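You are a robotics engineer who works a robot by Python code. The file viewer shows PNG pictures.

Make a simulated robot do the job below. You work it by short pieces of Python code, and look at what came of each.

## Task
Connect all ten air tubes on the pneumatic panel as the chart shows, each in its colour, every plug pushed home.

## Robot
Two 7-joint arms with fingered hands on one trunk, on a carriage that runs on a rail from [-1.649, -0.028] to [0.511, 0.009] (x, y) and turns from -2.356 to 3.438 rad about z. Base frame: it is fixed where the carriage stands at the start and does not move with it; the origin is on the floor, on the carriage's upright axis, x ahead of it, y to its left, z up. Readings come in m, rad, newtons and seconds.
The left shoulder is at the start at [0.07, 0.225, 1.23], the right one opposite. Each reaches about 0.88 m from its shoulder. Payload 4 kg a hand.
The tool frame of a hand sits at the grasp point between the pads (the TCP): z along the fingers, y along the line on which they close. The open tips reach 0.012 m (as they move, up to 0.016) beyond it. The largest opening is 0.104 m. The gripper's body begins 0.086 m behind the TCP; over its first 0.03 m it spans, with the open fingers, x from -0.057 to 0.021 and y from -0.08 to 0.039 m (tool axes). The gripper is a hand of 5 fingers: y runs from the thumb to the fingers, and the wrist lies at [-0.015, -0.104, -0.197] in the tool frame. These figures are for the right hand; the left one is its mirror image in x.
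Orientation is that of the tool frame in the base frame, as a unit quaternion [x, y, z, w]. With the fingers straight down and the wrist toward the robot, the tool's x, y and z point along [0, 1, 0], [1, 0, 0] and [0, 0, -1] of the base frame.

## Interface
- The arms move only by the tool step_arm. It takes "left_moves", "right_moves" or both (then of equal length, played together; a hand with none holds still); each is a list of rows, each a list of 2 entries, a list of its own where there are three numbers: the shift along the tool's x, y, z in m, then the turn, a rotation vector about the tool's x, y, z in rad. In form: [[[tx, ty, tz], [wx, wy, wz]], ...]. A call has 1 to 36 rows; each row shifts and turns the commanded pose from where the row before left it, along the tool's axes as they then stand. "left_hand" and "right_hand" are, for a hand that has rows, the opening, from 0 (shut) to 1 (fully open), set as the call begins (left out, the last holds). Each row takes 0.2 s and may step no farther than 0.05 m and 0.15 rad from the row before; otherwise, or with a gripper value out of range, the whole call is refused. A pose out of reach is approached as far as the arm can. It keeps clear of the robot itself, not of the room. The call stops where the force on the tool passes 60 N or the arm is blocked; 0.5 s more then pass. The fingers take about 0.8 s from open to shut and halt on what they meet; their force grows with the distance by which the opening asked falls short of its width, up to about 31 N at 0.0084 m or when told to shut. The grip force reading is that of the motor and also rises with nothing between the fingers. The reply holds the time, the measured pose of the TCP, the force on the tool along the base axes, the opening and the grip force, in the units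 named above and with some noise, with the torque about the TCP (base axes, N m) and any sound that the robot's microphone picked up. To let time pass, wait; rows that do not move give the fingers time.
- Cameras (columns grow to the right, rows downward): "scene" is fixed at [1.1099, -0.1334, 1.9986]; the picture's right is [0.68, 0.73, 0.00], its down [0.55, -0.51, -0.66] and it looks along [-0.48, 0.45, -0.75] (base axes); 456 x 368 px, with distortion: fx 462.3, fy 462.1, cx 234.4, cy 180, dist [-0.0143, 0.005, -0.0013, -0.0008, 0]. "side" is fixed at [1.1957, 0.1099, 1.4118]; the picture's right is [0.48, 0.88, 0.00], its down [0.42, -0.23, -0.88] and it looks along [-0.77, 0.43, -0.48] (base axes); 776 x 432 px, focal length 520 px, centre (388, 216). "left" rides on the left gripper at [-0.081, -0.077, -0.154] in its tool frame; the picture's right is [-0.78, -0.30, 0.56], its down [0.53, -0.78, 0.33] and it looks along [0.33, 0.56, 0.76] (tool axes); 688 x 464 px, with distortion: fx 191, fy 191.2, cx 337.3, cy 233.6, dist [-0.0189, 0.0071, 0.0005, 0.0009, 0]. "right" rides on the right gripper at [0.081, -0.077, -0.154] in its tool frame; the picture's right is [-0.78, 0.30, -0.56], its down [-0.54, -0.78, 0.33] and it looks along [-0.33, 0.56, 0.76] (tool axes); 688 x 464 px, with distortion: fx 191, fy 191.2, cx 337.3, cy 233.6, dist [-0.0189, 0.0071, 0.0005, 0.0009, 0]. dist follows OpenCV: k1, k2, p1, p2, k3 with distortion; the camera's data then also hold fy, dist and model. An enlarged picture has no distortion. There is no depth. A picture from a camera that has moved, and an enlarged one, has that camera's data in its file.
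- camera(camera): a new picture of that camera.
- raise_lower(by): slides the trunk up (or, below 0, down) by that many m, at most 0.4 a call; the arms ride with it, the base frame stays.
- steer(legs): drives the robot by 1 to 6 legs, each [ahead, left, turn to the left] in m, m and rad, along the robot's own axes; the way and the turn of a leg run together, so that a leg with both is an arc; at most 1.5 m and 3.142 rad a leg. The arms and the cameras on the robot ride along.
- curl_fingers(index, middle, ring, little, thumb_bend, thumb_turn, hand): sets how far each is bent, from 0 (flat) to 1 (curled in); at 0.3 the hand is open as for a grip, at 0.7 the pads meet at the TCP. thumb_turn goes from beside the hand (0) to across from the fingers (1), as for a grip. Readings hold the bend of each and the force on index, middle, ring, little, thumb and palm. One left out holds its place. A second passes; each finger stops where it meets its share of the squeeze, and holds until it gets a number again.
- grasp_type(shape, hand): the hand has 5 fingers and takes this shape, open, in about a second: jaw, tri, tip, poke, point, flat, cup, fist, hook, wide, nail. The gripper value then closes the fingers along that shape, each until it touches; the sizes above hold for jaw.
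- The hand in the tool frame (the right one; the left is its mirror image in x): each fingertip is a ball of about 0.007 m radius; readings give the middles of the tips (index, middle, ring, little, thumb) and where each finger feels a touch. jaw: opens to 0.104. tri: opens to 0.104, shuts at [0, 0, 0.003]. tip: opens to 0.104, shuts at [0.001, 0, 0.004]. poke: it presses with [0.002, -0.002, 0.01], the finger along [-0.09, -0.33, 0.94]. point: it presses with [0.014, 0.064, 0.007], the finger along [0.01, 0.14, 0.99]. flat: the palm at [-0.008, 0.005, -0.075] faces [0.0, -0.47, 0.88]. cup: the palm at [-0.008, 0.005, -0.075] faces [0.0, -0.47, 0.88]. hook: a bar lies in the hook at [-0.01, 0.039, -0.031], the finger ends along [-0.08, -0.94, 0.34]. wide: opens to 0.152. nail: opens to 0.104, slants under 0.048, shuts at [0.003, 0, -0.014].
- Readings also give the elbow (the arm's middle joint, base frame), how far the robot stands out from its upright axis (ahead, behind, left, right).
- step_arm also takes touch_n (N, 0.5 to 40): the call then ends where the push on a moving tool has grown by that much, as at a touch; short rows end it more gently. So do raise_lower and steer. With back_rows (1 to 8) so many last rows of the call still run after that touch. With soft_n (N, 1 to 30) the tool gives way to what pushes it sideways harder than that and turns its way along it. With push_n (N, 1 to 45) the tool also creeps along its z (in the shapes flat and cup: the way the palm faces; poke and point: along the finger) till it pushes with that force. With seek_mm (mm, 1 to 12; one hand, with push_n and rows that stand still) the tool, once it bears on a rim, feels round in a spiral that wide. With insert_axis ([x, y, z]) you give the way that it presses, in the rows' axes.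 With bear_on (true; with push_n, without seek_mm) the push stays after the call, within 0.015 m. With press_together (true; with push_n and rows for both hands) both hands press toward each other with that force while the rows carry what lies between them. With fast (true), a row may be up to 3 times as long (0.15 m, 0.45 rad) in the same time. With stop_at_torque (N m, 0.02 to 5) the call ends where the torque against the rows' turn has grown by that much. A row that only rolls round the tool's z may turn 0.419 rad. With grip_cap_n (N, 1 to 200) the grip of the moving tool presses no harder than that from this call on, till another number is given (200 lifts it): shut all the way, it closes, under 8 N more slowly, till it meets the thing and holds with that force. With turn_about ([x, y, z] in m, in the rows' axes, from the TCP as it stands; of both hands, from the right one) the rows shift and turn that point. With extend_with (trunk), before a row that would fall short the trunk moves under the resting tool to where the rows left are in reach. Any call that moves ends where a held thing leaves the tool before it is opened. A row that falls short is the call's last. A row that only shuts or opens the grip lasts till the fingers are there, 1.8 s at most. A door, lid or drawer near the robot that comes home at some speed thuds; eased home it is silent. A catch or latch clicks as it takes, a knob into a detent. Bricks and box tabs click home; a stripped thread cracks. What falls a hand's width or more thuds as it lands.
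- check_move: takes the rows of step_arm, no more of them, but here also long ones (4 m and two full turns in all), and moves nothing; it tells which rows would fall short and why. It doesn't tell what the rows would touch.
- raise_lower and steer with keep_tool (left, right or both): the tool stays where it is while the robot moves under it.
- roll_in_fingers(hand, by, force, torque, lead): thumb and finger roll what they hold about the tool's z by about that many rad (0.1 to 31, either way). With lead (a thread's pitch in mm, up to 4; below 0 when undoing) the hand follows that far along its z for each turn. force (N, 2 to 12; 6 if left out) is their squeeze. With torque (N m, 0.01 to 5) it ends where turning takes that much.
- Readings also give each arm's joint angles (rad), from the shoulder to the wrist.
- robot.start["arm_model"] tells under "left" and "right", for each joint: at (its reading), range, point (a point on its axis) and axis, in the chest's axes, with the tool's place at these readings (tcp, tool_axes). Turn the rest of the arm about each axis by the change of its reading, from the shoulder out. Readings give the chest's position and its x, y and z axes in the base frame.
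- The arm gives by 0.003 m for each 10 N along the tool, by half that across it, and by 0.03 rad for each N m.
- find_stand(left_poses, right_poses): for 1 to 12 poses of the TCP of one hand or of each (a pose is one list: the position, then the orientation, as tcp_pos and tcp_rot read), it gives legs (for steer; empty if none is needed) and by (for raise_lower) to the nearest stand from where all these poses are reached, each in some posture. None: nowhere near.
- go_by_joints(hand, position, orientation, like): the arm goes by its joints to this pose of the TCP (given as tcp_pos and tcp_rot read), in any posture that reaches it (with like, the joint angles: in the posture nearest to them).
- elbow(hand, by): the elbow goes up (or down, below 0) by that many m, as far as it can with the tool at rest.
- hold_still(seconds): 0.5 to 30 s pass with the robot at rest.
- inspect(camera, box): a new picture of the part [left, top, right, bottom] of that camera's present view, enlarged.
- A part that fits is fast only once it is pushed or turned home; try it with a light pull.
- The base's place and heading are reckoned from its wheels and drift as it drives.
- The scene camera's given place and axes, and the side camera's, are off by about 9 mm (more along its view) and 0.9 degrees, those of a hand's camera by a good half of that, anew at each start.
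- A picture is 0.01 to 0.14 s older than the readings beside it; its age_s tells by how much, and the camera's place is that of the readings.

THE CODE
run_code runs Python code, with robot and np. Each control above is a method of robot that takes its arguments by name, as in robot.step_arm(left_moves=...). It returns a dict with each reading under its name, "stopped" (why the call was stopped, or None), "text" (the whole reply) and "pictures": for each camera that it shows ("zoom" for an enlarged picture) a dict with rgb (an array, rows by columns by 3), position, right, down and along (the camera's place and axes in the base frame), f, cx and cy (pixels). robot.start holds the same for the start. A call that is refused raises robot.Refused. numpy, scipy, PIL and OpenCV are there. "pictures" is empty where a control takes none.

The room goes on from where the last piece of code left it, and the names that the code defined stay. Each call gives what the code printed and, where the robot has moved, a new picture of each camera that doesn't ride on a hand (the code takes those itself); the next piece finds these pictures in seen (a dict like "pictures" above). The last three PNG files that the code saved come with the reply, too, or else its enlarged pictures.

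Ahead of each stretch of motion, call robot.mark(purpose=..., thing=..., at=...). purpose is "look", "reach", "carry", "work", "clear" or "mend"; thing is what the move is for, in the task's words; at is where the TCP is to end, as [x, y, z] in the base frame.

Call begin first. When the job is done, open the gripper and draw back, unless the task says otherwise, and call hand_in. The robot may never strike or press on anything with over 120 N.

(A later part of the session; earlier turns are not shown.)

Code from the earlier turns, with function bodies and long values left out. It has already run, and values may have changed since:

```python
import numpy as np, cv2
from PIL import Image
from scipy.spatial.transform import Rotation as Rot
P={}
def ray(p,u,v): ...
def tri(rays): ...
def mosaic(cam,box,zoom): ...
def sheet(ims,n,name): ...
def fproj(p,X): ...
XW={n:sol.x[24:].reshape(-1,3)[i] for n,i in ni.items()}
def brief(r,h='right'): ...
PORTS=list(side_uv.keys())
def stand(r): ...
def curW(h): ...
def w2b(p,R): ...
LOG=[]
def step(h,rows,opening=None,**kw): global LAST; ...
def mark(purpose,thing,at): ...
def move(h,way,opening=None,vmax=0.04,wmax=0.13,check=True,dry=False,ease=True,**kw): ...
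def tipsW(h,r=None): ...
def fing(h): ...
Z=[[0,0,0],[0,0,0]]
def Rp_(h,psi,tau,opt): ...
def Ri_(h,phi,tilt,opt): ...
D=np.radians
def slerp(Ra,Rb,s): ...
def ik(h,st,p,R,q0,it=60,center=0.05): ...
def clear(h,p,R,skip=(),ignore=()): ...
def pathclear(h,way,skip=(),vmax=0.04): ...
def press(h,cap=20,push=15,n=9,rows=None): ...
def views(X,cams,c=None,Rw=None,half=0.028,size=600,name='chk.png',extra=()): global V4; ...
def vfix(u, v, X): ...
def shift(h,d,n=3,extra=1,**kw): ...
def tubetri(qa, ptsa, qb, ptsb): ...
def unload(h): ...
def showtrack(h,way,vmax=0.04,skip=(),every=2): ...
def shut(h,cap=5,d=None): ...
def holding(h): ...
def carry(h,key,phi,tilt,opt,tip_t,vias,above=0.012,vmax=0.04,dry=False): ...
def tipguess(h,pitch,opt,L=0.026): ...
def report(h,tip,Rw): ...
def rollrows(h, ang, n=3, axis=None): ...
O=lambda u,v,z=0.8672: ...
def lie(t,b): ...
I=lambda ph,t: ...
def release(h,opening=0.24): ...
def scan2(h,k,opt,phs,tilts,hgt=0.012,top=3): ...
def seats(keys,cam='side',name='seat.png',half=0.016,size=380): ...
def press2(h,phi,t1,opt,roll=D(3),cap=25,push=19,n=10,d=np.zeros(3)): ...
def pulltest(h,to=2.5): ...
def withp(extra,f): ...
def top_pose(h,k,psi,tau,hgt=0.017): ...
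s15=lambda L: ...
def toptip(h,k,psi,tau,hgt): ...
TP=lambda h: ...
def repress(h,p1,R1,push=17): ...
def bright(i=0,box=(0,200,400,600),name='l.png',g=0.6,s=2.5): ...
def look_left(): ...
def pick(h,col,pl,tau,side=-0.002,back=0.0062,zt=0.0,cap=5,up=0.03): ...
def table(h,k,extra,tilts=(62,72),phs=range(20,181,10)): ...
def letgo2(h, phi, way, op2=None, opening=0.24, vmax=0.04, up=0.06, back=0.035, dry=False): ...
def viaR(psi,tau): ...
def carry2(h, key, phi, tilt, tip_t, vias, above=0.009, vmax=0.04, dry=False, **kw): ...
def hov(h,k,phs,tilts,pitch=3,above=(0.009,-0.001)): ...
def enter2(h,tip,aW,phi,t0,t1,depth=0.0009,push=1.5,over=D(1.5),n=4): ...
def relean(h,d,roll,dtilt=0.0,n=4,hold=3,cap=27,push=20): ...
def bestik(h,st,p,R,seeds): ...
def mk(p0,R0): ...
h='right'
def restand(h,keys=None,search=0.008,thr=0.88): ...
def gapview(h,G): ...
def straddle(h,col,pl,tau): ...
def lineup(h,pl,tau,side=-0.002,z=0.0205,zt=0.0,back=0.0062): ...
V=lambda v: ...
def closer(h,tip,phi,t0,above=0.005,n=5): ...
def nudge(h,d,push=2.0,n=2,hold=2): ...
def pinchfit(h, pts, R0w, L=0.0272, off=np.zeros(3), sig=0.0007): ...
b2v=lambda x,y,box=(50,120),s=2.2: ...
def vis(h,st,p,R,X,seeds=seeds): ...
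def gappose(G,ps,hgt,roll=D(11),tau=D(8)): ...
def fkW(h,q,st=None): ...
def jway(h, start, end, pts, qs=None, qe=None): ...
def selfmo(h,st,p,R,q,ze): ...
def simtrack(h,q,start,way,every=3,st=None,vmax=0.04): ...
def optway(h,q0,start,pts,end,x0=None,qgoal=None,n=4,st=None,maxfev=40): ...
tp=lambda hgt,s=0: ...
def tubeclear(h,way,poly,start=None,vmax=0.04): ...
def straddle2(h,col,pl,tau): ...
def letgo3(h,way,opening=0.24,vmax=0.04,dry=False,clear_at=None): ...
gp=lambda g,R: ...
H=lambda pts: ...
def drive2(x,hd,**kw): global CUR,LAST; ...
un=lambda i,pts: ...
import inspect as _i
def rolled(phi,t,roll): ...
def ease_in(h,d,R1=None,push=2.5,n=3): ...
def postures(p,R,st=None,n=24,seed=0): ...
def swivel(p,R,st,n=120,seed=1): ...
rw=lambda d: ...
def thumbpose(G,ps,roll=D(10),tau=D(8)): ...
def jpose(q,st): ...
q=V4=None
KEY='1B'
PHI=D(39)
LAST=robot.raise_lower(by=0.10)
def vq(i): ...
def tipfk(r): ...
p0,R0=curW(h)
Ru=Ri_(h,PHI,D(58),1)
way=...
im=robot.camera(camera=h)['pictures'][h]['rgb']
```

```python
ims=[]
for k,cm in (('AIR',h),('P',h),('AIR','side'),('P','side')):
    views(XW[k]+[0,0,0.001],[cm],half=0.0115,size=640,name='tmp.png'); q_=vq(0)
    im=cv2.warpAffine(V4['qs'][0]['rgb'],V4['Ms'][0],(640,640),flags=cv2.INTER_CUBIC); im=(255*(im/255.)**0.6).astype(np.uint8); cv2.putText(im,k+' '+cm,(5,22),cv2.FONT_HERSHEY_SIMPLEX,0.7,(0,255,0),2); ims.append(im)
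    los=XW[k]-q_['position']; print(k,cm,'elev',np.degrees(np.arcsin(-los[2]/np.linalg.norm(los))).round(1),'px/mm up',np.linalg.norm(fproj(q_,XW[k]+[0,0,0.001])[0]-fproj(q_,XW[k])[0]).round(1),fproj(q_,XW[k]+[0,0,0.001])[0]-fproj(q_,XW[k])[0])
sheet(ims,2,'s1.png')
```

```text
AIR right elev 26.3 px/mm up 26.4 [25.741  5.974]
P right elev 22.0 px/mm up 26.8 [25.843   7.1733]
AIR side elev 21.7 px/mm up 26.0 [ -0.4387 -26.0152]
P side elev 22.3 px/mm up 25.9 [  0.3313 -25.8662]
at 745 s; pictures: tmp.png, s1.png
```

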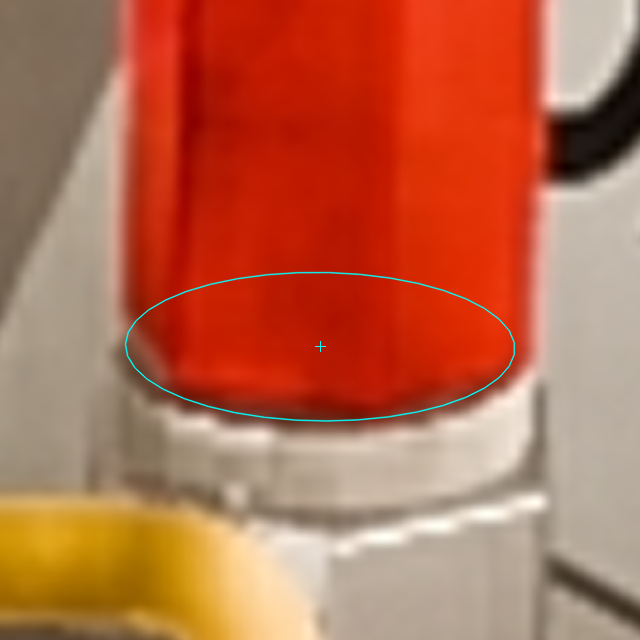

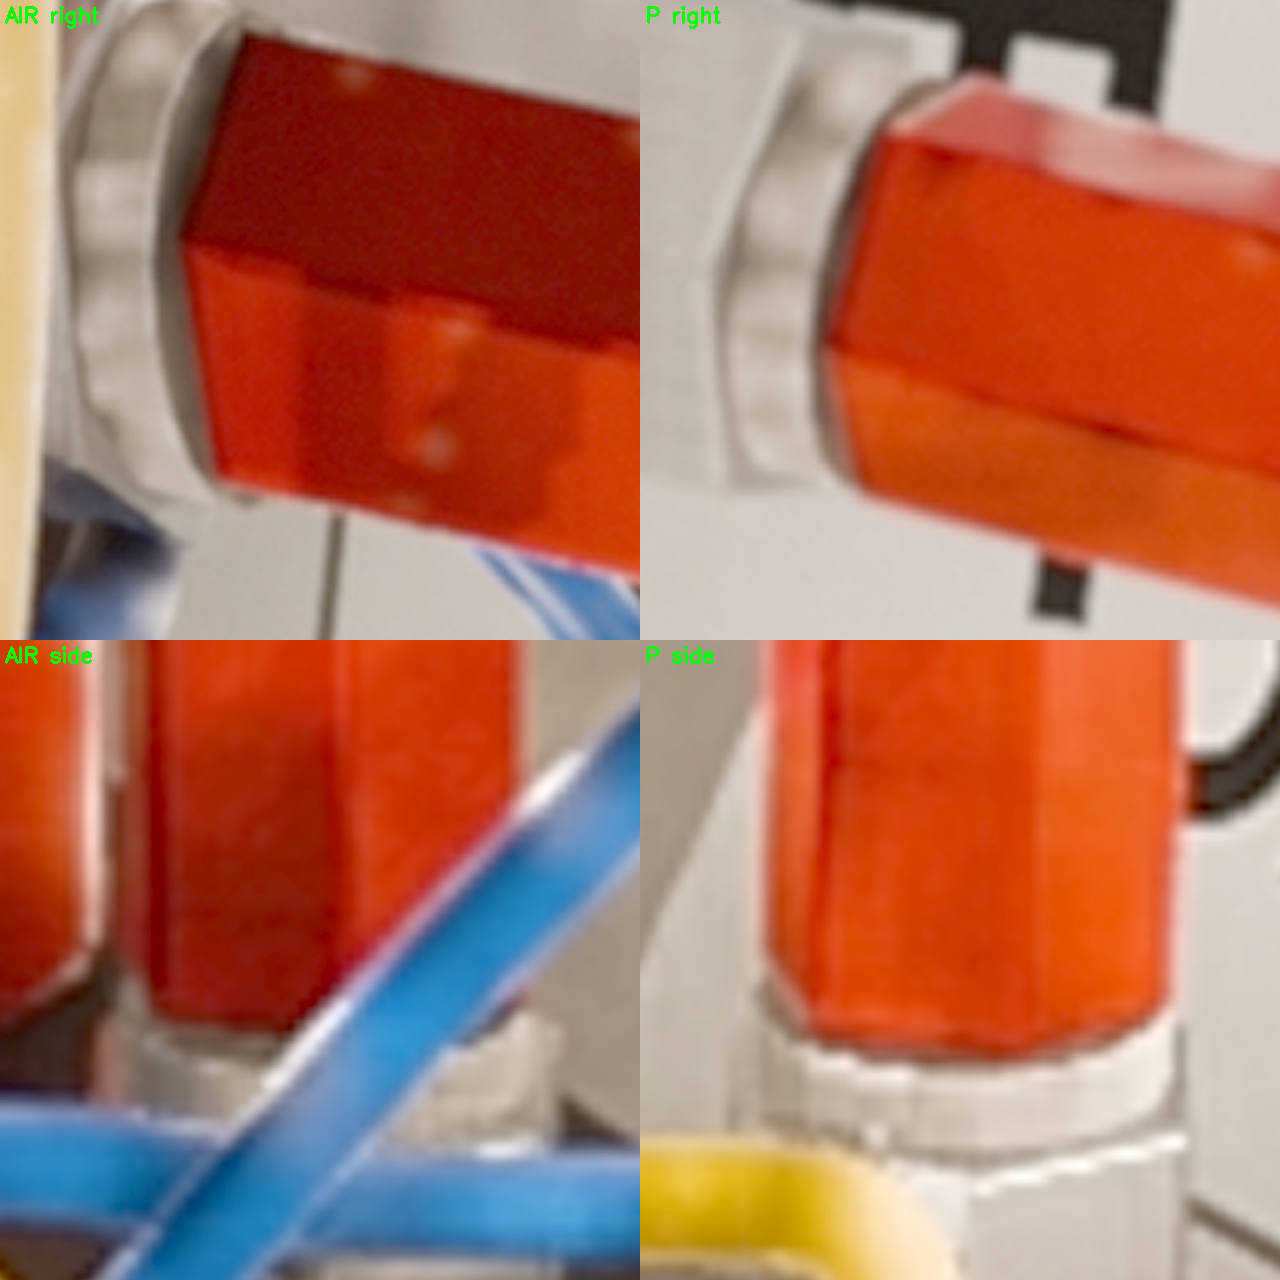

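```python
for i,r in enumerate(LOG):
    for hh in ('left','right'):
        if r.get(hh+'_shape')=='tip' and r['t']>330 and r.get(hh+'_finger_force',0)>10:
            R=Rot.from_quat(r[hh+'_tcp_rot']).as_matrix(); print(i,r['t'],hh,np.round(r[hh+'_tcp_pos'],3),'x',R[:,0].round(2),'y',R[:,1].round(2),'z',R[:,2].round(2),r[hh+'_wrist_force'],r[hh+'_touch'][0],r[hh+'_touch'][4])
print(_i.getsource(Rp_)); print(TP(h))
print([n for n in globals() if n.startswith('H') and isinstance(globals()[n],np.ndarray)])
```

```text
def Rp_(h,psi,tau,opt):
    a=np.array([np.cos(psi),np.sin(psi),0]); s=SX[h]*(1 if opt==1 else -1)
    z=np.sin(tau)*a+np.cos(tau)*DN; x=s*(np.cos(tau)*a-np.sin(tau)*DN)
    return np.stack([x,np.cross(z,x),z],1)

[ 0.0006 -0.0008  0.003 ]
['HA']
at 745 s; pictures: none, as the robot has not moved
```

```python
print(len(LOG),list(LAST.keys()))
for i,r in enumerate(LOG):
    for hh in ('left','right'):
        if r.get(hh+'_shape')=='tip' and r.get(hh+'_wrist_force',[0,0,0])[2]>8:
            R=Rot.from_quat(r[hh+'_tcp_rot']).as_matrix(); print(i,r['t'],hh,np.round(r[hh+'_tcp_pos'],3),'x',R[:,0].round(2),'y',R[:,1].round(2),'z',R[:,2].round(2),r[hh+'_wrist_force'],r[hh+'_touch'][0],r[hh+'_touch'][4],r[hh+'_opening'])
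```

```text
364 ['stopped', 'text', 't', 'left_tcp_pos', 'left_tcp_rot', 'left_wrist_force', 'left_wrist_torque', 'left_opening', 'left_finger_force', 'left_shape', 'left_bend', 'left_finger forces', 'left_fingertips', 'left_joint angles', 'left_elbow', 'right_tcp_pos', 'right_tcp_rot', 'right_wrist_force', 'right_wrist_torque', 'right_opening', 'right_finger_force', 'right_shape', 'right_bend', 'right_finger forces', 'right_fingertips', 'right_joint angles', 'right_elbow', "right joints allow a turn about the tool's z of", 'trunk travel left (down, up)', 'robot x, y, heading', 'stands out', 'chest position', 'chest axes', 'stops so far', 'pictures']
128 294.1 left [0.202 0.71  0.944] x [-1.    0.06 -0.04] y [0.06 1.   0.01] z [ 0.04  0.   -1.  ] [-3.1, -1.0, 16.9] [-0.0013, 0.0033, 0.0035] [-0.0002, -0.0097, 0.0025] 0.0039
135 305.7 left [0.078 0.407 0.933] x [-0.65  0.76 -0.03] y [0.76 0.65 0.  ] z [ 0.02 -0.02 -1.  ] [-2.9, -1.1, 17.2] [-0.0012, 0.0047, 0.0035] [0.0047, -0.0076, 0.0036] 0.0051
at 745 s; pictures: none, as the robot has not moved
```

```python
st=stand(LAST); q0=np.array(LAST[h+'_joint angles'])
for k in ('AIR','P'):
    for psd in (200,220,240,260):
        p,R=toptip(h,k,D(psd),D(3),0.0205); q_,e,m,pts_=ik(h,st,*w2b(p,R),q0,it=60,center=0.03); print(k,psd,q_.round(2),round(e,3),round(m,2),pts_[3].round(2),clear(h,p+[0,0,-0.014],R,skip=(k,)))
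pA,RA=toptip(h,'AIR',D(235),D(3),0.0205); p0,R0=curW(h)
way=[(np.array([0.16,0.635,1.06]),slerp(R0,RA,0.5)),(pA+[0,0,0.085],RA)]
print(pathclear(h,way)); showtrack(h,way); print(move(h,way,dry=True))
```

```text
AIR 200 [ 0.92  0.26 -1.05  1.02  0.36 -1.08  1.07] 0.0 0.67 [0.43 0.46 1.18] (0.0282, 'i_tip', 'knob')
AIR 220 [ 0.94  0.34 -1.08  1.02  0.61 -0.89  0.66] 0.0 0.74 [0.45 0.47 1.19] (0.0232, 'i_dip', 'knob')
AIR 240 [ 0.99  0.36 -1.12  0.92  1.01 -0.77  0.08] 0.0 0.76 [0.46 0.48 1.2 ] (0.019, 'i_dip', 'knob')
AIR 260 [ 1.04  0.29 -1.09  0.7   1.42 -0.83 -0.61] 0.0 0.66 [0.43 0.48 1.21] (0.0172, 'i_dip', 'knob')
P 200 [ 0.88  0.47 -1.01  1.15  0.45 -1.04  0.98] 0.0 0.87 [0.5  0.48 1.18] (0.0068, 'r_dip', 'p1A')
P 220 [ 0.91  0.53 -1.06  1.12  0.75 -0.84  0.54] 0.0 0.93 [0.52 0.49 1.19] (0.0144, 'r_dip', 'p1A')
P 240 [ 0.97  0.54 -1.12  0.99  1.18 -0.75 -0.07] 0.0 0.94 [0.52 0.49 1.21] (0.0024, 't_ip', 'p1A')
P 260 [ 1.02  0.46 -1.06  0.76  1.54 -0.88 -0.74] 0.0 0.72 [0.49 0.49 1.21] (-0.0099, 't_ip', 'p1A')
(0.0647, 'i_tip', 'p1B', 0)
0 [0.214 0.619 1.026] (0.0647, 'i_tip', 'p1B') [ 1.02  0.42 -1.49  1.55  0.01 -1.81  0.67] 0.0 0.2 [0.47 0.49 1.2 ]
2 [0.193 0.625 1.048] (0.0916, 'i_tip', 'p1B') [ 1.03  0.47 -1.33  1.61  0.15 -1.7   0.62] 0.0 0.31 [0.49 0.49 1.21]
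4 [0.166 0.633 1.06 ] (0.1088, 't_tip', 'p1B') [ 1.04  0.5  -1.2   1.59  0.33 -1.53  0.59] 0.0 0.48 [0.5  0.5  1.22]
6 [0.134 0.643 1.056] (0.1119, 'i_dip', 'pAIR') [ 1.04  0.5  -1.12  1.49  0.52 -1.33  0.54] 0.0 0.68 [0.5  0.5  1.22]
8 [0.098 0.655 1.041] (0.0924, 'i_tip', 'pAIR') [ 1.04  0.46 -1.05  1.29  0.74 -1.1   0.41] 0.0 0.86 [0.48 0.5  1.22]
10 [0.077 0.662 1.027] (0.0798, 'i_tip', 'pAIR') [ 1.04  0.42 -1.02  1.14  0.88 -0.99  0.29] 0.0 0.82 [0.47 0.49 1.22]
11 rows; check: every row is in reach
right fingertips at the last pose, as now bent (base frame): [[0.063, 0.675, 1.041], [0.09, 0.671, 1.074], [0.102, 0.683, 1.081], [0.111, 0.692, 1.087], [0.096, 0.652, 1.042]]
True
at 745 s; pictures: scene, side
```

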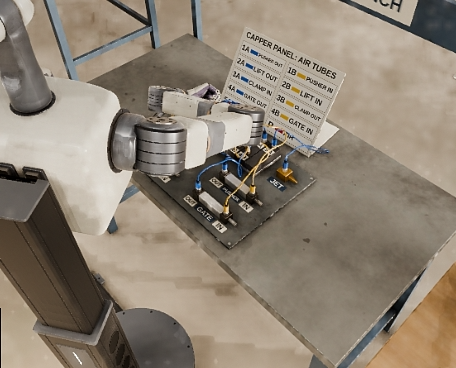

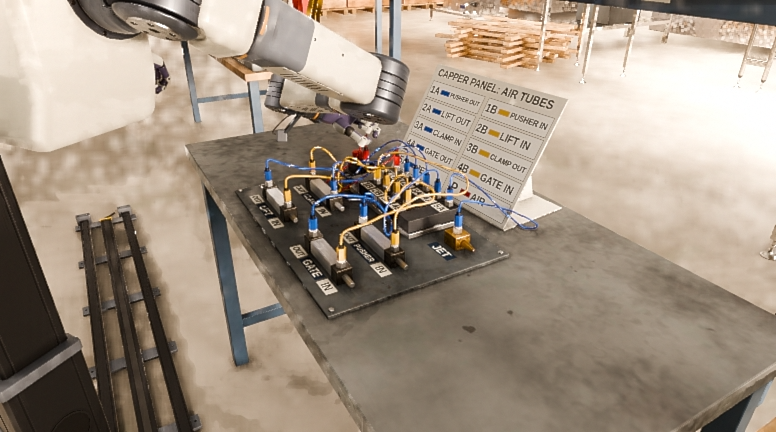

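```python
KEY='AIR'; pA,RA=toptip(h,'AIR',D(230),D(3),0.0205)
way=[(np.array([0.16,0.635,1.06]),slerp(R0,RA,0.5)),(pA+[0,0,0.095],RA)]
mark('reach','red plug in AIR (stands 1 mm proud)',pA)
move(h,way)
LAST=robot.grasp_type(shape='tip',hand=h); brief(LAST,h); fing(h)
views(XW['AIR']+[0,0,0.025],[h,'side'],half=0.05,size=700)
im=robot.camera(camera=h)['pictures'][h]['rgb']; Image.fromarray(cv2.resize((255*(im/255.)**0.8).astype(np.uint8),None,fx=1.8,fy=1.8,interpolation=cv2.INTER_CUBIC)).save('c2.png')
```

```text
t 747.6 stopped None | pos [0.0782, 0.6645, 1.037] F [-0.2, 0.6, -0.3] T [0.02, 0.02, 0.01] open 0.0251 grip 0.1
   q [1.028, 0.403, -0.986, 1.175, 0.789, -1.049, 0.412] elbow [0.469, 0.4896, 1.2148] chest [0.3941, 0.0059, 1.3697] base [0.3969, 0.0069, 2.195]
    ["right joints allow a turn about the tool's z of: [1.571, -1.047]", 'stops so far: 1, the hardest at 72 N']
t 748.5 stopped None | pos [0.0784, 0.6642, 1.0371] F [-1.0, -1.0, 0.0] T [0.02, -0.01, 0.03] open 0.0949 grip 0.1
   q [1.028, 0.405, -0.988, 1.178, 0.785, -1.047, 0.415] elbow [0.4696, 0.4909, 1.2144] chest [0.3941, 0.0058, 1.3697] base [0.3969, 0.0069, 2.195]
    ['stops so far: 1, the hardest at 72 N']
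   tips [0.0003, 0.0538, 0.0038] [-0.0003, -0.0581, 0.0009] ff [0.0, 0.0, 0.0, 0.0, 0.1, 0.1] tipsW [[0.0355, 0.6969, 1.0333], [0.1215, 0.6253, 1.0362]]
at 749 s; pictures: scene, side, chk.png, c2.png
```

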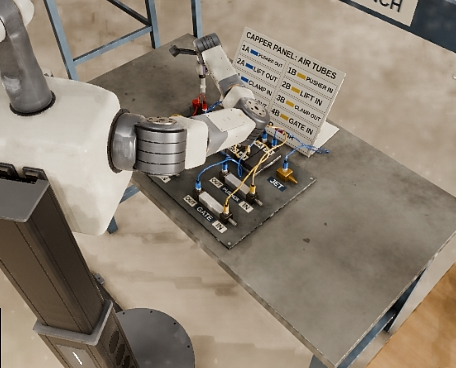

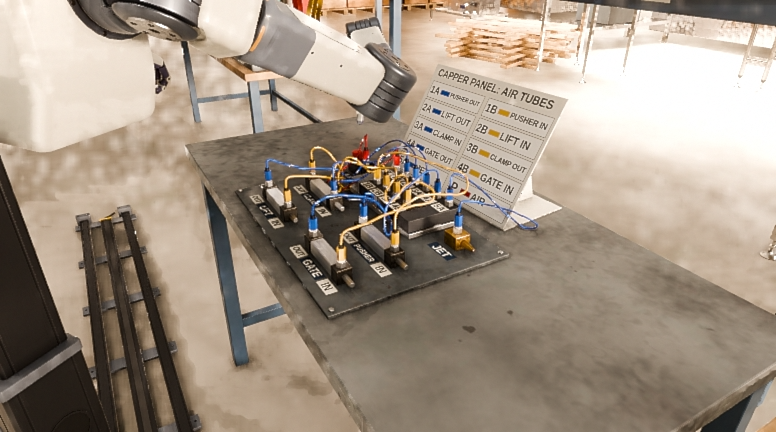

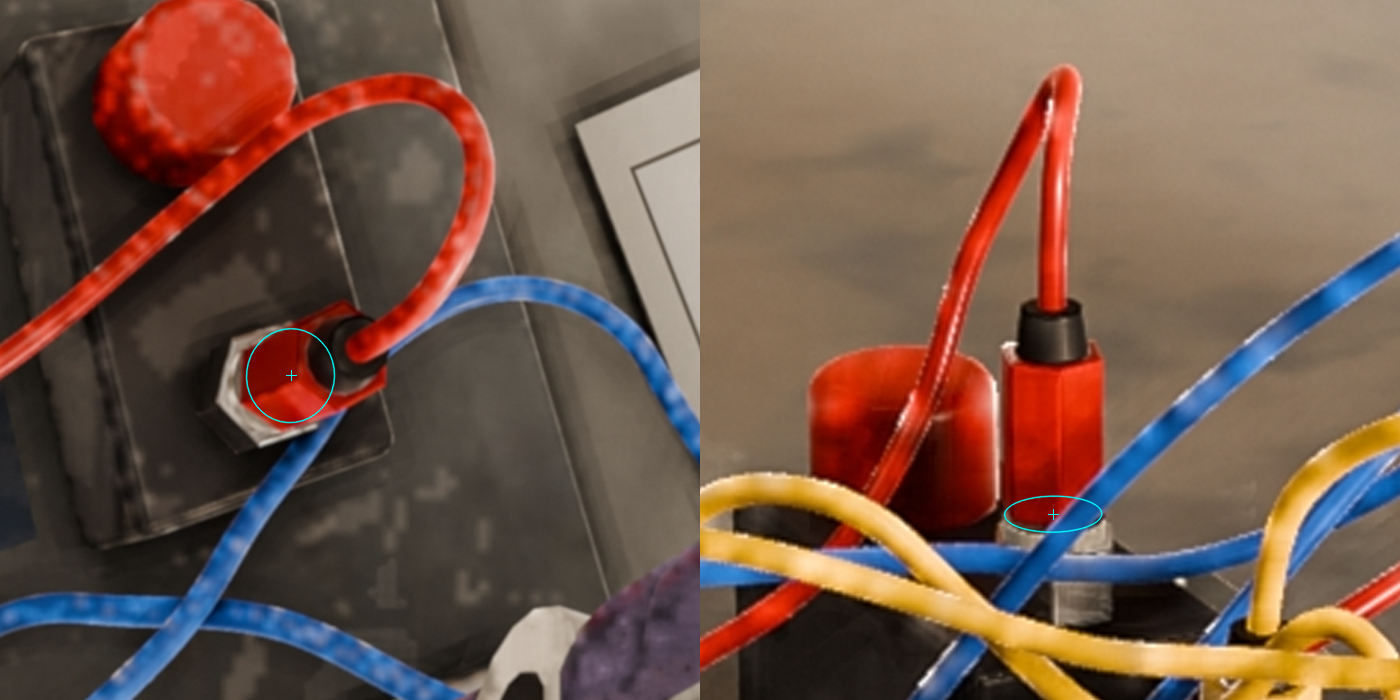

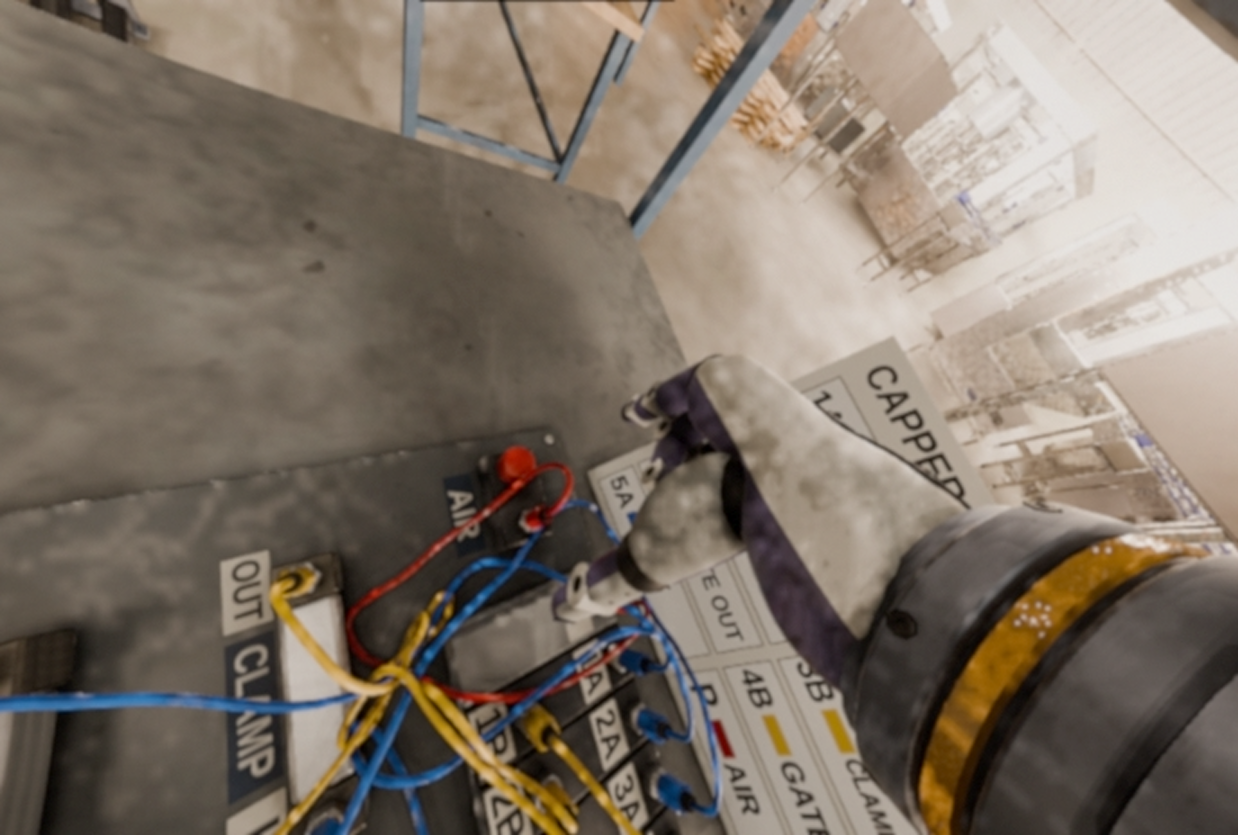

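```python
vfix(281,378,XW[KEY]); qa,qb=vq(0),vq(1)
r3=tubetri(qa,[(400,328),(440,290),(485,200),(470,110),(400,85),(320,108),(250,155),(150,245),(0,365)],qb,[(352,300),(353,220),(357,130),(368,75),(345,100),(310,160),(270,240),(240,330),(215,410),(175,490),(140,550),(10,635)])
print(((r3[:,:3]-XW[KEY])*1000).round(0),r3[:,3].round(4))
b3=tubetri(qa,[(130,670),(220,560),(300,450),(440,305),(520,288),(620,330),(690,430)],qb,[(0,565),(150,560),(300,560),(420,570),(520,555),(620,530),(699,505)])
print(((b3[:,:3]-XW[KEY])*1000).round(0),b3[:,3].round(4))
print(((tri([ray(qa,358,348),ray(qb,352,305)])[0]-XW[KEY])*1000).round(1))
```

```text
[[ -0.   1.  45.]
 [ -3.   3.  55.]
 [-12.  10.  61.]
 [-26.  16.  53.]
 [-36.  19.  28.]
 [-35.   4.  29.]
 [-32.  -3.  16.]
 [-24. -15.   1.]
 [-13. -37.  -9.]] [0.0001 0.0001 0.0002 0.     0.     0.     0.     0.     0.0002]
[[ 32. -34.  10.]
 [ 22. -16.   4.]
 [ 11.   2.  -5.]
 [ -5.  35. -14.]
 [ -4.  50. -12.]
 [  7.  58.  -4.]
 [ 25.  53.   6.]] [0.0001 0.0001 0.0001 0.     0.     0.0046 0.0099]
[ 0.3  0.1 31.8]
at 749 s; pictures: none, as the robot has not moved
```

```python
pA,RA=toptip(h,'AIR',D(190),D(3),0.0205); p0,R0=curW(h)
move(h,[(pA+[0,0,0.075],slerp(R0,RA,0.8)),(pA+[0,0,0.045],RA)],opening=0.32,vmax=0.02); fing(h)
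move(h,[(pA,RA)],vmax=0.012,touch_n=4); fing(h)
print((tipsW(h)[[0,4]]-XW[KEY])*1000)
views(XW['AIR']+[0,0,0.015],[h,'side'],half=0.035,size=600)
```

```text
t 750.6 stopped None | pos [0.0817, 0.6612, 0.9882] F [0.4, 0.0, -0.9] T [-0.03, 0.02, -0.03] open 0.0332 grip 0.1
   q [0.962, 0.255, -1.007, 1.103, 0.312, -1.292, 1.208] elbow [0.4274, 0.4632, 1.189] chest [0.3951, 0.0069, 1.3707] base [0.3969, 0.0069, 2.195]
    ["right joints allow a turn about the tool's z of: [0.873, -1.745]", 'stops so far: 1, the hardest at 72 N']
   tips [0.0, 0.0223, 0.0039] [0.0004, -0.0251, 0.0021] ff [0.0, 0.1, 0.1, 0.0, 0.0, 0.1] tipsW [[0.0761, 0.6814, 0.9841], [0.0842, 0.6348, 0.9864]]
t 753.0 stopped None | pos [0.0797, 0.6655, 0.9428] F [0.2, 0.8, 0.1] T [-0.03, 0.0, 0.02] open 0.0341 grip 0.1
   q [0.941, 0.211, -1.052, 0.97, 0.284, -1.178, 1.244] elbow [0.4185, 0.4519, 1.181] chest [0.3936, 0.0065, 1.3686] base [0.3969, 0.0069, 2.195]
    ["right joints allow a turn about the tool's z of: [0.698, -1.571]", 'stops so far: 1, the hardest at 72 N']
   tips [0.0, 0.0223, 0.0039] [0.0004, -0.0251, 0.0021] ff [0.0, 0.0, 0.1, 0.0, 0.0, 0.1] tipsW [[0.0743, 0.6858, 0.939], [0.082, 0.639, 0.9407]]
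[[ -3.3907  25.1339  19.9802]
 [  4.3598 -21.6328  21.7006]]
at 753 s; pictures: scene, side, chk.png
```

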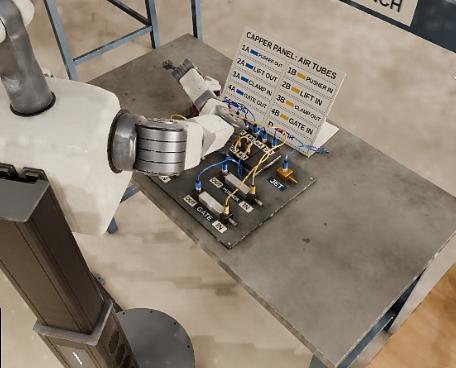

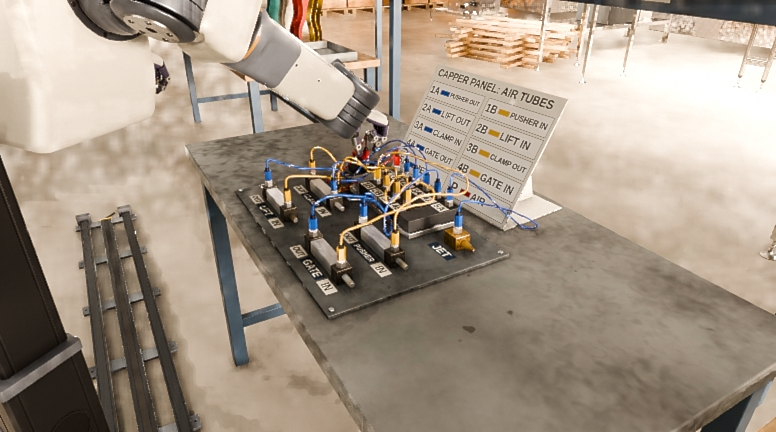

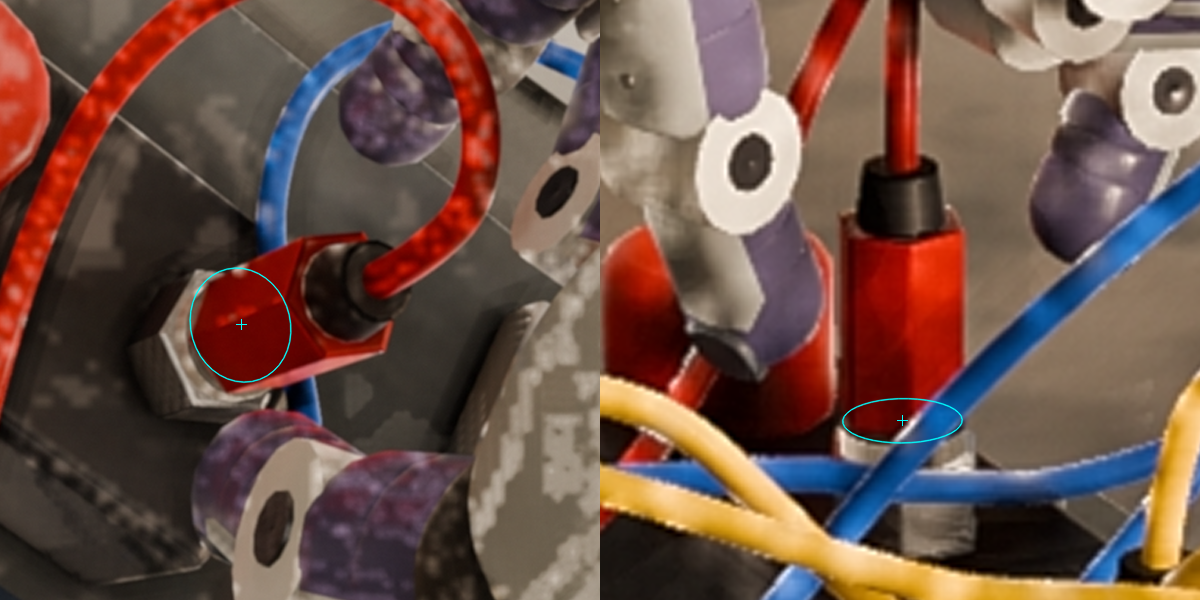

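```python
mark('work','red plug in AIR',pA-[0,0,0.002])
step(h,[[[float(v) for v in curW(h)[1].T@np.array([-0.0004,-0.0015,-0.001])],[0,0,0]],Z],opening=0,grip_cap_n=22); fing(h); assert holding(h)
seats(['AIR'],name='s1.png',half=0.014,size=500)
print(press(h,22,17,n=7))
views(XW['AIR']+[0,0,0.008],[h,'side'],half=0.02,size=600)
```

```text
t 753.9 stopped None | pos [0.079, 0.6635, 0.9412] F [-0.2, -1.4, 0.2] T [0.0, -0.01, 0.0] open 0.0164 grip 0.1
   q [0.937, 0.213, -1.054, 0.976, 0.283, -1.18, 1.248] elbow [0.4185, 0.4494, 1.1788] chest [0.3938, 0.0064, 1.3686] base [0.3969, 0.0069, 2.195]
    ['right_touch: [-, -, -, -, [-0.0005, -0.0092, 0.0046]]', "right joints allow a turn about the tool's z of: [0.698, -1.571]", 'stops so far: 1, the hardest at 72 N']
   tips [0.0009, 0.0151, 0.0041] [0.0002, -0.0162, 0.0033] ff [0.1, 0.0, 0.1, 0.0, 1.0, 0.0] tipsW [[0.0739, 0.6766, 0.9372], [0.0799, 0.6458, 0.9379]]
Traceback (most recent call last):
  File "code475", line 2, in <module>
    step(h,[[[float(v) for v in curW(h)[1].T@np.array([-0.0004,-0.0015,-0.001])],[0,0,0]],Z],opening=0,grip_cap_n=22); fing(h); assert holding(h)
                                                                                                                                       ~~~~~~~^^^
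AssertionError
at 754 s; pictures: scene, side
```

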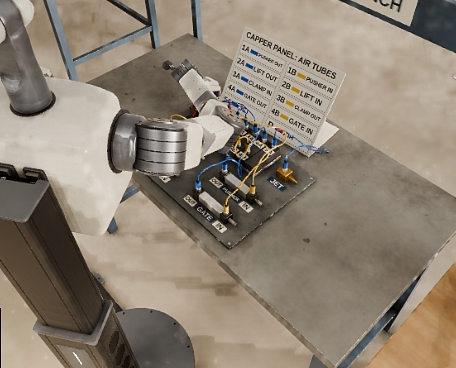

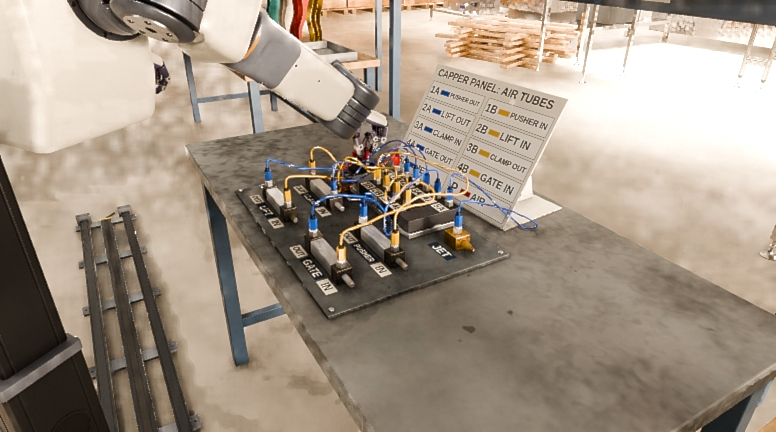

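```python
step(h,[Z],opening=0,grip_cap_n=22); fing(h); assert holding(h)
seats(['AIR'],name='s1.png',half=0.014,size=500)
print(press(h,22,17,n=7))
views(XW['AIR']+[0,0,0.008],[h,'side'],half=0.02,size=600)
```

```text
t 754.8 stopped None | pos [0.0802, 0.6634, 0.9395] F [1.3, -0.5, -0.3] T [0.0, 0.0, -0.03] open 0.0109 grip 10.6
   q [0.937, 0.213, -1.054, 0.976, 0.281, -1.18, 1.248] elbow [0.4185, 0.4494, 1.1788] chest [0.394, 0.0067, 1.3686] base [0.3969, 0.0069, 2.195]
    ['right_touch: [[0.0028, 0.0059, 0.0032], -, -, -, [0.0017, -0.009, 0.0034]]', "right joints allow a turn about the tool's z of: [0.698, -1.571]", 'stops so far: 1, the hardest at 72 N']
   tips [0.0013, 0.0101, 0.0027] [0.0002, -0.0128, 0.002] ff [17.6, 0.0, 0.0, 0.0, 17.9, 0.1] tipsW [[0.0756, 0.6715, 0.9369], [0.0806, 0.6491, 0.9375]]
t 756.7 stopped None | pos [0.0774, 0.6635, 0.9379] F [3.7, -1.2, 15.2] T [-0.02, 0.01, 0.04] open 0.012 grip 22.3
   q [0.934, 0.201, -1.052, 0.946, 0.267, -1.152, 1.248] elbow [0.4145, 0.449, 1.1745] chest [0.3961, 0.0027, 1.3689] base [0.3969, 0.0069, 2.195]
    ['right_touch: [[0.0027, 0.0052, 0.0029], -, -, -, [0.0003, -0.0096, 0.0037]]', "right joints allow a turn about the tool's z of: [0.698, -1.571]", 'stops so far: 1, the hardest at 72 N']
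   tips [0.0007, 0.0087, 0.0028] [-0.0024, -0.0128, 0.002] ff [19.1, 0.0, 0.0, 0.0, 20.6, 0.0] tipsW [[0.0736, 0.6703, 0.9353], [0.0804, 0.6497, 0.9356]]
moved [-2.8  0.1 -1.6]
False
at 757 s; pictures: scene, side, s1.png, chk.png
```

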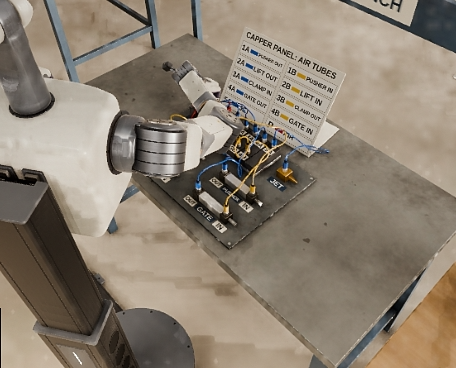

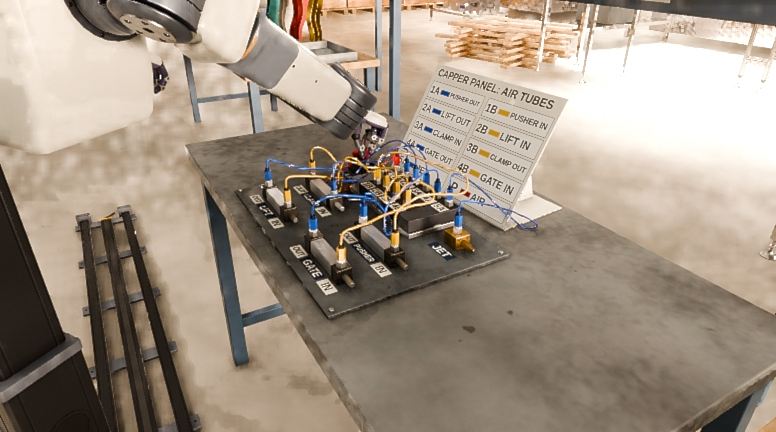

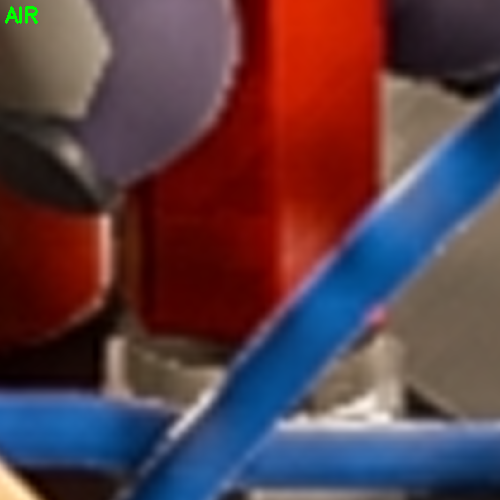

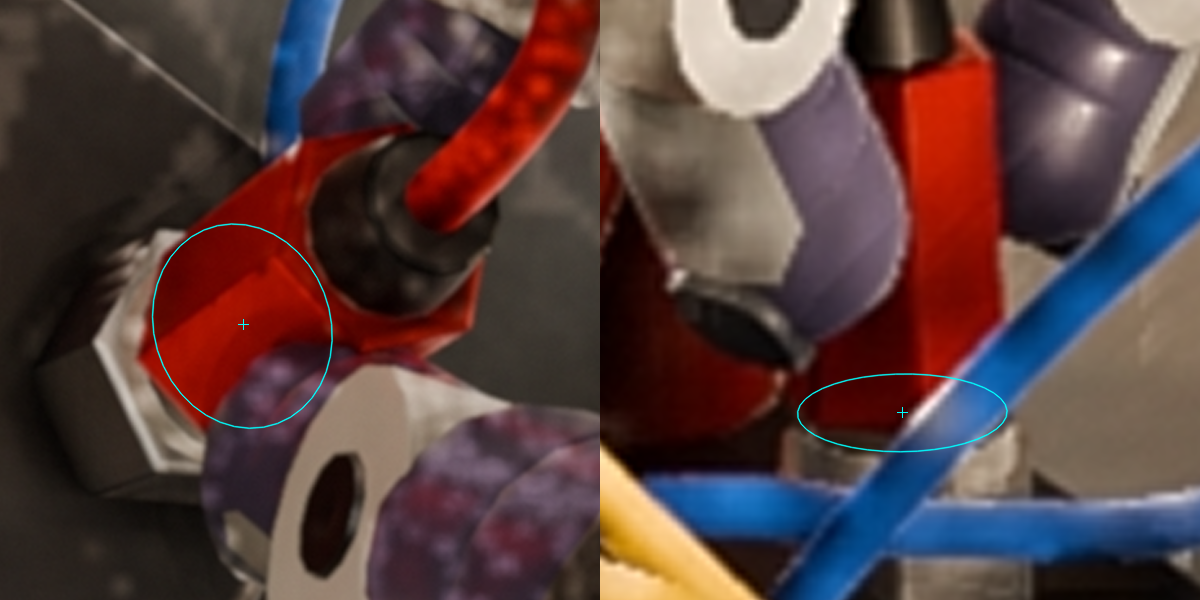

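```python
import inspect as _i
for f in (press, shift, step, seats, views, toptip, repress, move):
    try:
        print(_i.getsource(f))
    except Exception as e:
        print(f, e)
print(PORTS['AIR'], PORTS['P'])
print({k:LAST[k] for k in LAST if k not in ('text','pictures')})
```

```text
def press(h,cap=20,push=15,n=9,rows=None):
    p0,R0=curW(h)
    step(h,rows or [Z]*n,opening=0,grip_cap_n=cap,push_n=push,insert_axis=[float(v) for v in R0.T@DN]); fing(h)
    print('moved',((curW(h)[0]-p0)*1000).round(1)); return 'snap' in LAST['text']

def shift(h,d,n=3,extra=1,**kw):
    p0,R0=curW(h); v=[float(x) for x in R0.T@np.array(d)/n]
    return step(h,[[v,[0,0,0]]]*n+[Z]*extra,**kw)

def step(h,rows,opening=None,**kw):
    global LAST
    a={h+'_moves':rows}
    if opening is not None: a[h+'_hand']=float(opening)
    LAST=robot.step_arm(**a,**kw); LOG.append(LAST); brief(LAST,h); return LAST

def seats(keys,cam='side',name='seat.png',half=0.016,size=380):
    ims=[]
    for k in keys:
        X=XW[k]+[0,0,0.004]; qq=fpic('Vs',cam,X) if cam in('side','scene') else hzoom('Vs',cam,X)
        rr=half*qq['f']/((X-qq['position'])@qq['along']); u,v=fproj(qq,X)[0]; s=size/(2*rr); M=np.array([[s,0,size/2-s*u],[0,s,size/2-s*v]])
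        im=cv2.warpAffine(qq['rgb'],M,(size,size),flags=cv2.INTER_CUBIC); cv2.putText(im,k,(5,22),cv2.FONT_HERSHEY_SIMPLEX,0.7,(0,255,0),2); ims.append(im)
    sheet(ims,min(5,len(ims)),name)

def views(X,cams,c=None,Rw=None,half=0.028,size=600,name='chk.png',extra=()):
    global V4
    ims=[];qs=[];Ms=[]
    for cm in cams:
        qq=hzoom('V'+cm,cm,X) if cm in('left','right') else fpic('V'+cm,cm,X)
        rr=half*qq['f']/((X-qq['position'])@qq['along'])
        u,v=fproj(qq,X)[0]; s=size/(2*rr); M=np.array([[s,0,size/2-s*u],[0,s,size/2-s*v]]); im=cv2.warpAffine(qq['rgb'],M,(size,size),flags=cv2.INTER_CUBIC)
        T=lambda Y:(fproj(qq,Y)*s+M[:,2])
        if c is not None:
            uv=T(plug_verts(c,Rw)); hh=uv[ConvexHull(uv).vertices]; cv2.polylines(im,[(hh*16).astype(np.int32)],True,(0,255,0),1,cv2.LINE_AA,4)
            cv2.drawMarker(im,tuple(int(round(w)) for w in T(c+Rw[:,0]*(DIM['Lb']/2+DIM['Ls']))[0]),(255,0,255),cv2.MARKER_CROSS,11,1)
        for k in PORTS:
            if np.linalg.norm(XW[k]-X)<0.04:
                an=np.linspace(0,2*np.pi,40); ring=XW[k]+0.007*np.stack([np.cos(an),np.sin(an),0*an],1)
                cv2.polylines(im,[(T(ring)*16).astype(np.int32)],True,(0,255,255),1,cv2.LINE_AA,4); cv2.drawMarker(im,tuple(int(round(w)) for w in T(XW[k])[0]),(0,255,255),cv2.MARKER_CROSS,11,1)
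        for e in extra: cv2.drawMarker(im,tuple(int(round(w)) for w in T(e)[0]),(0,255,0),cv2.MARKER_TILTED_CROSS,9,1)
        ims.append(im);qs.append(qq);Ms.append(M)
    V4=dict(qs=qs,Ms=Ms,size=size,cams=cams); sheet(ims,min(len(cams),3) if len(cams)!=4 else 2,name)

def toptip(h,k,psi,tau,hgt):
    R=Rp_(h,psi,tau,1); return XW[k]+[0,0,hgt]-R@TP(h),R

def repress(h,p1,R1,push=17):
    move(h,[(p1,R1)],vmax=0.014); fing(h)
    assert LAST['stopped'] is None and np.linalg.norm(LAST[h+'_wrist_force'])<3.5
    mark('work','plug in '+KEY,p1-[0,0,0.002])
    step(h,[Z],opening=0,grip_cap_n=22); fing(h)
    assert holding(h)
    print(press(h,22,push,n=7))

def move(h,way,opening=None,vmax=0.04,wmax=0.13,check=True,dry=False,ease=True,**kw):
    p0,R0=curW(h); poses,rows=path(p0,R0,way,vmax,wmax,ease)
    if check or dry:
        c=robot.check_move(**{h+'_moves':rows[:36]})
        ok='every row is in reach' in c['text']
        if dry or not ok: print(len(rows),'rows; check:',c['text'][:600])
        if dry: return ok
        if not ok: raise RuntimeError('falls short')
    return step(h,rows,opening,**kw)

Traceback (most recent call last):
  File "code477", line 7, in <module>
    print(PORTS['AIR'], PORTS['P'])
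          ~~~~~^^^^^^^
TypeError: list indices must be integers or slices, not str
at 757 s; pictures: none, as the robot has not moved
```

```python
print(XW['AIR'], XW['P'])
print({k:(np.round(LAST[k],4) if isinstance(LAST[k],(list,float,np.ndarray)) else LAST[k]) for k in LAST if k not in ('text','pictures') and 'left' not in k and not isinstance(LAST[k],dict)})
print(curW(h))
views(XW['AIR']+[0,0,0.008],[h,'side','scene'],half=0.025,size=520)
```

```text
[0.0777 0.6607 0.919 ] [0.158  0.7052 0.923 ]
Traceback (most recent call last):
  File "code478", line 2, in <module>
    print({k:(np.round(LAST[k],4) if isinstance(LAST[k],(list,float,np.ndarray)) else LAST[k]) for k in LAST if k not in ('text','pictures') and 'left' not in k and not isinstance(LAST[k],dict)})
              ~~~~~~~~^^^^^^^^^^^
ValueError: setting an array element with a sequence. The requested array has an inhomogeneous shape after 1 dimensions. The detected shape was (5,) + inhomogeneous part.
at 757 s; pictures: none, as the robot has not moved
```

```python
print(LAST['text'][:1500])
print(curW(h))
views(XW['AIR']+[0,0,0.008],[h,'side','scene'],half=0.025,size=520)
```

```text
t: 756.7
left_tcp_pos: [-0.145, 0.204, 1.0819]
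left_tcp_rot: [-0.268, 0.959, -0.02, -0.084]
left_wrist_force: [-0.2, 1.1, 0.5]
left_mean force: [0.0, 0.05, -0.15]
left_wrist_torque: [0.05, 0.02, 0.01]
left_opening: 0.0217
left_finger_force: 0.0
left_shape: nail
left_bend: [0.71, 0.93, 0.95, 0.96, 0.5, 1.0]
left_finger forces: [0.1, 0.1, 0.0, 0.1, 0.0, 0.0]
left_fingertips: [[-0.0022, 0.0192, -0.0127], [0.0084, -0.0039, -0.0476], [0.0251, -0.0074, -0.0544], [0.0356, -0.007, -0.0616], [-0.0029, -0.0179, -0.0146]]
left_joint angles: [0.225, 0.955, -0.276, 2.231, 0.578, -1.463, 0.525]
left_elbow: [-0.0875, -0.1792, 1.1756]
right_tcp_pos: [0.0774, 0.6635, 0.9379]
right_tcp_rot: [-0.085, 0.996, 0.004, -0.027]
right_wrist_force: [3.7, -1.2, 15.2]
right_mean force: [2.92, -1.33, 12.31]
right_wrist_torque: [-0.02, 0.01, 0.04]
right_opening: 0.012
right_finger_force: 22.3
right_shape: tip
right_bend: [0.7, 1.0, 1.0, 1.0, 0.64, 1.0]
right_finger forces: [19.1, 0.0, 0.0, 0.0, 20.6, 0.0]
right_fingertips: [[0.0007, 0.0087, 0.0028], [-0.0079, -0.0016, -0.0593], [-0.0251, -0.004, -0.0658], [-0.0366, -0.0056, -0.0711], [-0.0024, -0.0128, 0.002]]
right_touch: [[0.0027, 0.0052, 0.0029], -, -, -, [0.0003, -0.0096, 0.0037]]
right_joint angles: [0.934, 0.201, -1.052, 0.946, 0.267, -1.152, 1.248]
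right_elbow: [0.4145, 0.449, 1.1745]
right joints allow a turn about the tool's z of: [0.698, -1.571]
trunk travel left (down, up): [-0.864, 0.076]
robot x, y, heading: [0.3969, 0.0069, 2.195]
stands out:
(array([0.076 , 0.6619, 0.9379]), array([[-0.9836, -0.1717, -0.0545],
       [-0.1721,  0.9851,  0.0032],
       [ 0.0531,  0.0126, -0.9985]]))
at 757 s; pictures: chk.png
```

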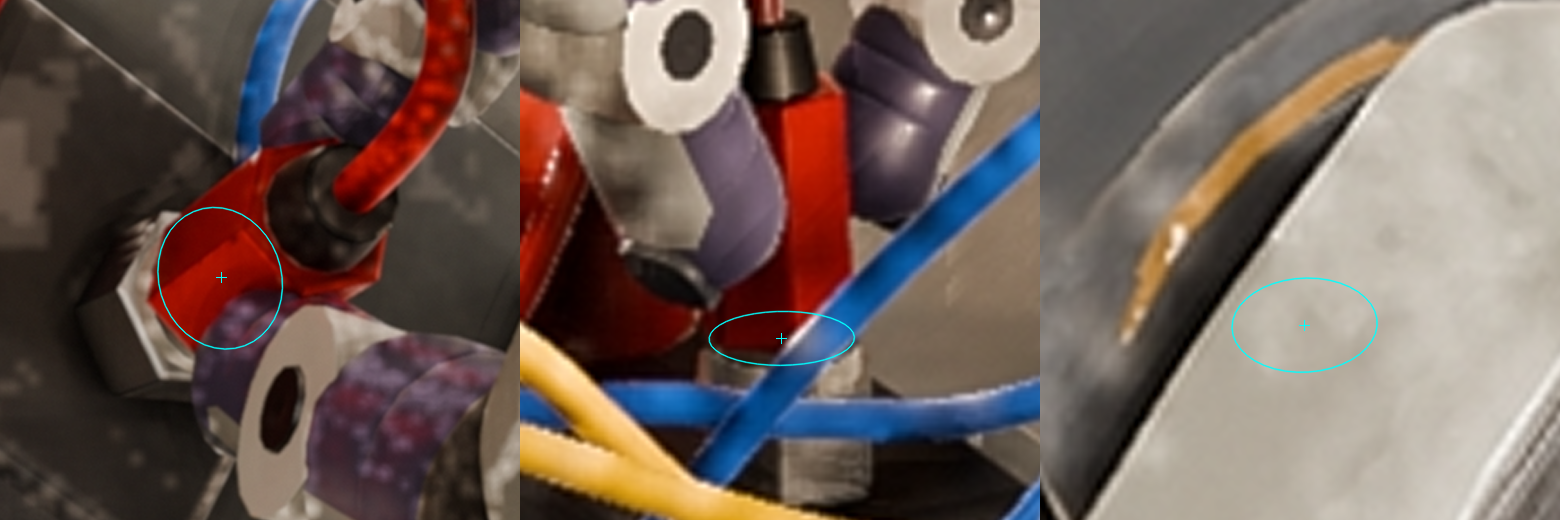

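```python
p0,R=curW(h)
mark('work','red plug in AIR',p0+[0.0018,-0.0003,-0.001])
press(h,24,18,rows=[[[float(v) for v in R.T@np.array([0.0006,-0.0001,0])],[0,0,0]]]*3+[Z]*3)
print(LAST['text'][-500:])
views(XW['AIR']+[0,0,0.008],[h,'side'],half=0.02,size=600)
```

```text
t 758.1 stopped None | pos [0.0797, 0.6634, 0.9372] F [3.0, 0.7, 17.1] T [-0.01, 0.03, -0.01] open 0.0116 grip 24.1
   q [0.93, 0.206, -1.052, 0.955, 0.264, -1.152, 1.251] elbow [0.4162, 0.4524, 1.1749] chest [0.3959, 0.0026, 1.3689] base [0.3969, 0.0069, 2.195]
    ['right_touch: [[0.0031, 0.005, 0.0038], -, -, -, [0.001, -0.0088, 0.0025]]', "right joints allow a turn about the tool's z of: [0.698, -1.571]", 'stops so far: 1, the hardest at 72 N']
   tips [0.0007, 0.0087, 0.0028] [-0.001, -0.0122, 0.0015] ff [21.8, 0.0, 0.0, 0.0, 21.2, 0.1] tipsW [[0.0759, 0.6702, 0.9346], [0.0813, 0.6499, 0.9355]]
moved [ 2.3 -0.1 -0.7]
.001, -0.0088, 0.0025]]
right_joint angles: [0.93, 0.206, -1.052, 0.955, 0.264, -1.152, 1.251]
right_elbow: [0.4162, 0.4524, 1.1749]
right joints allow a turn about the tool's z of: [0.698, -1.571]
trunk travel left (down, up): [-0.864, 0.076]
robot x, y, heading: [0.3969, 0.0069, 2.195]
stands out: [1.399, 0.296, 1.929, 0.358]
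chest position: [0.3959, 0.0026, 1.3689]
chest axes: [[-0.5858, 0.8105, 0.0028], [-0.8105, -0.5858, -0.0001], [0.0016, -0.0024, 1.0]]
stops so far: 1, the hardest at 72 N
at 758 s; pictures: scene, side, chk.png
```

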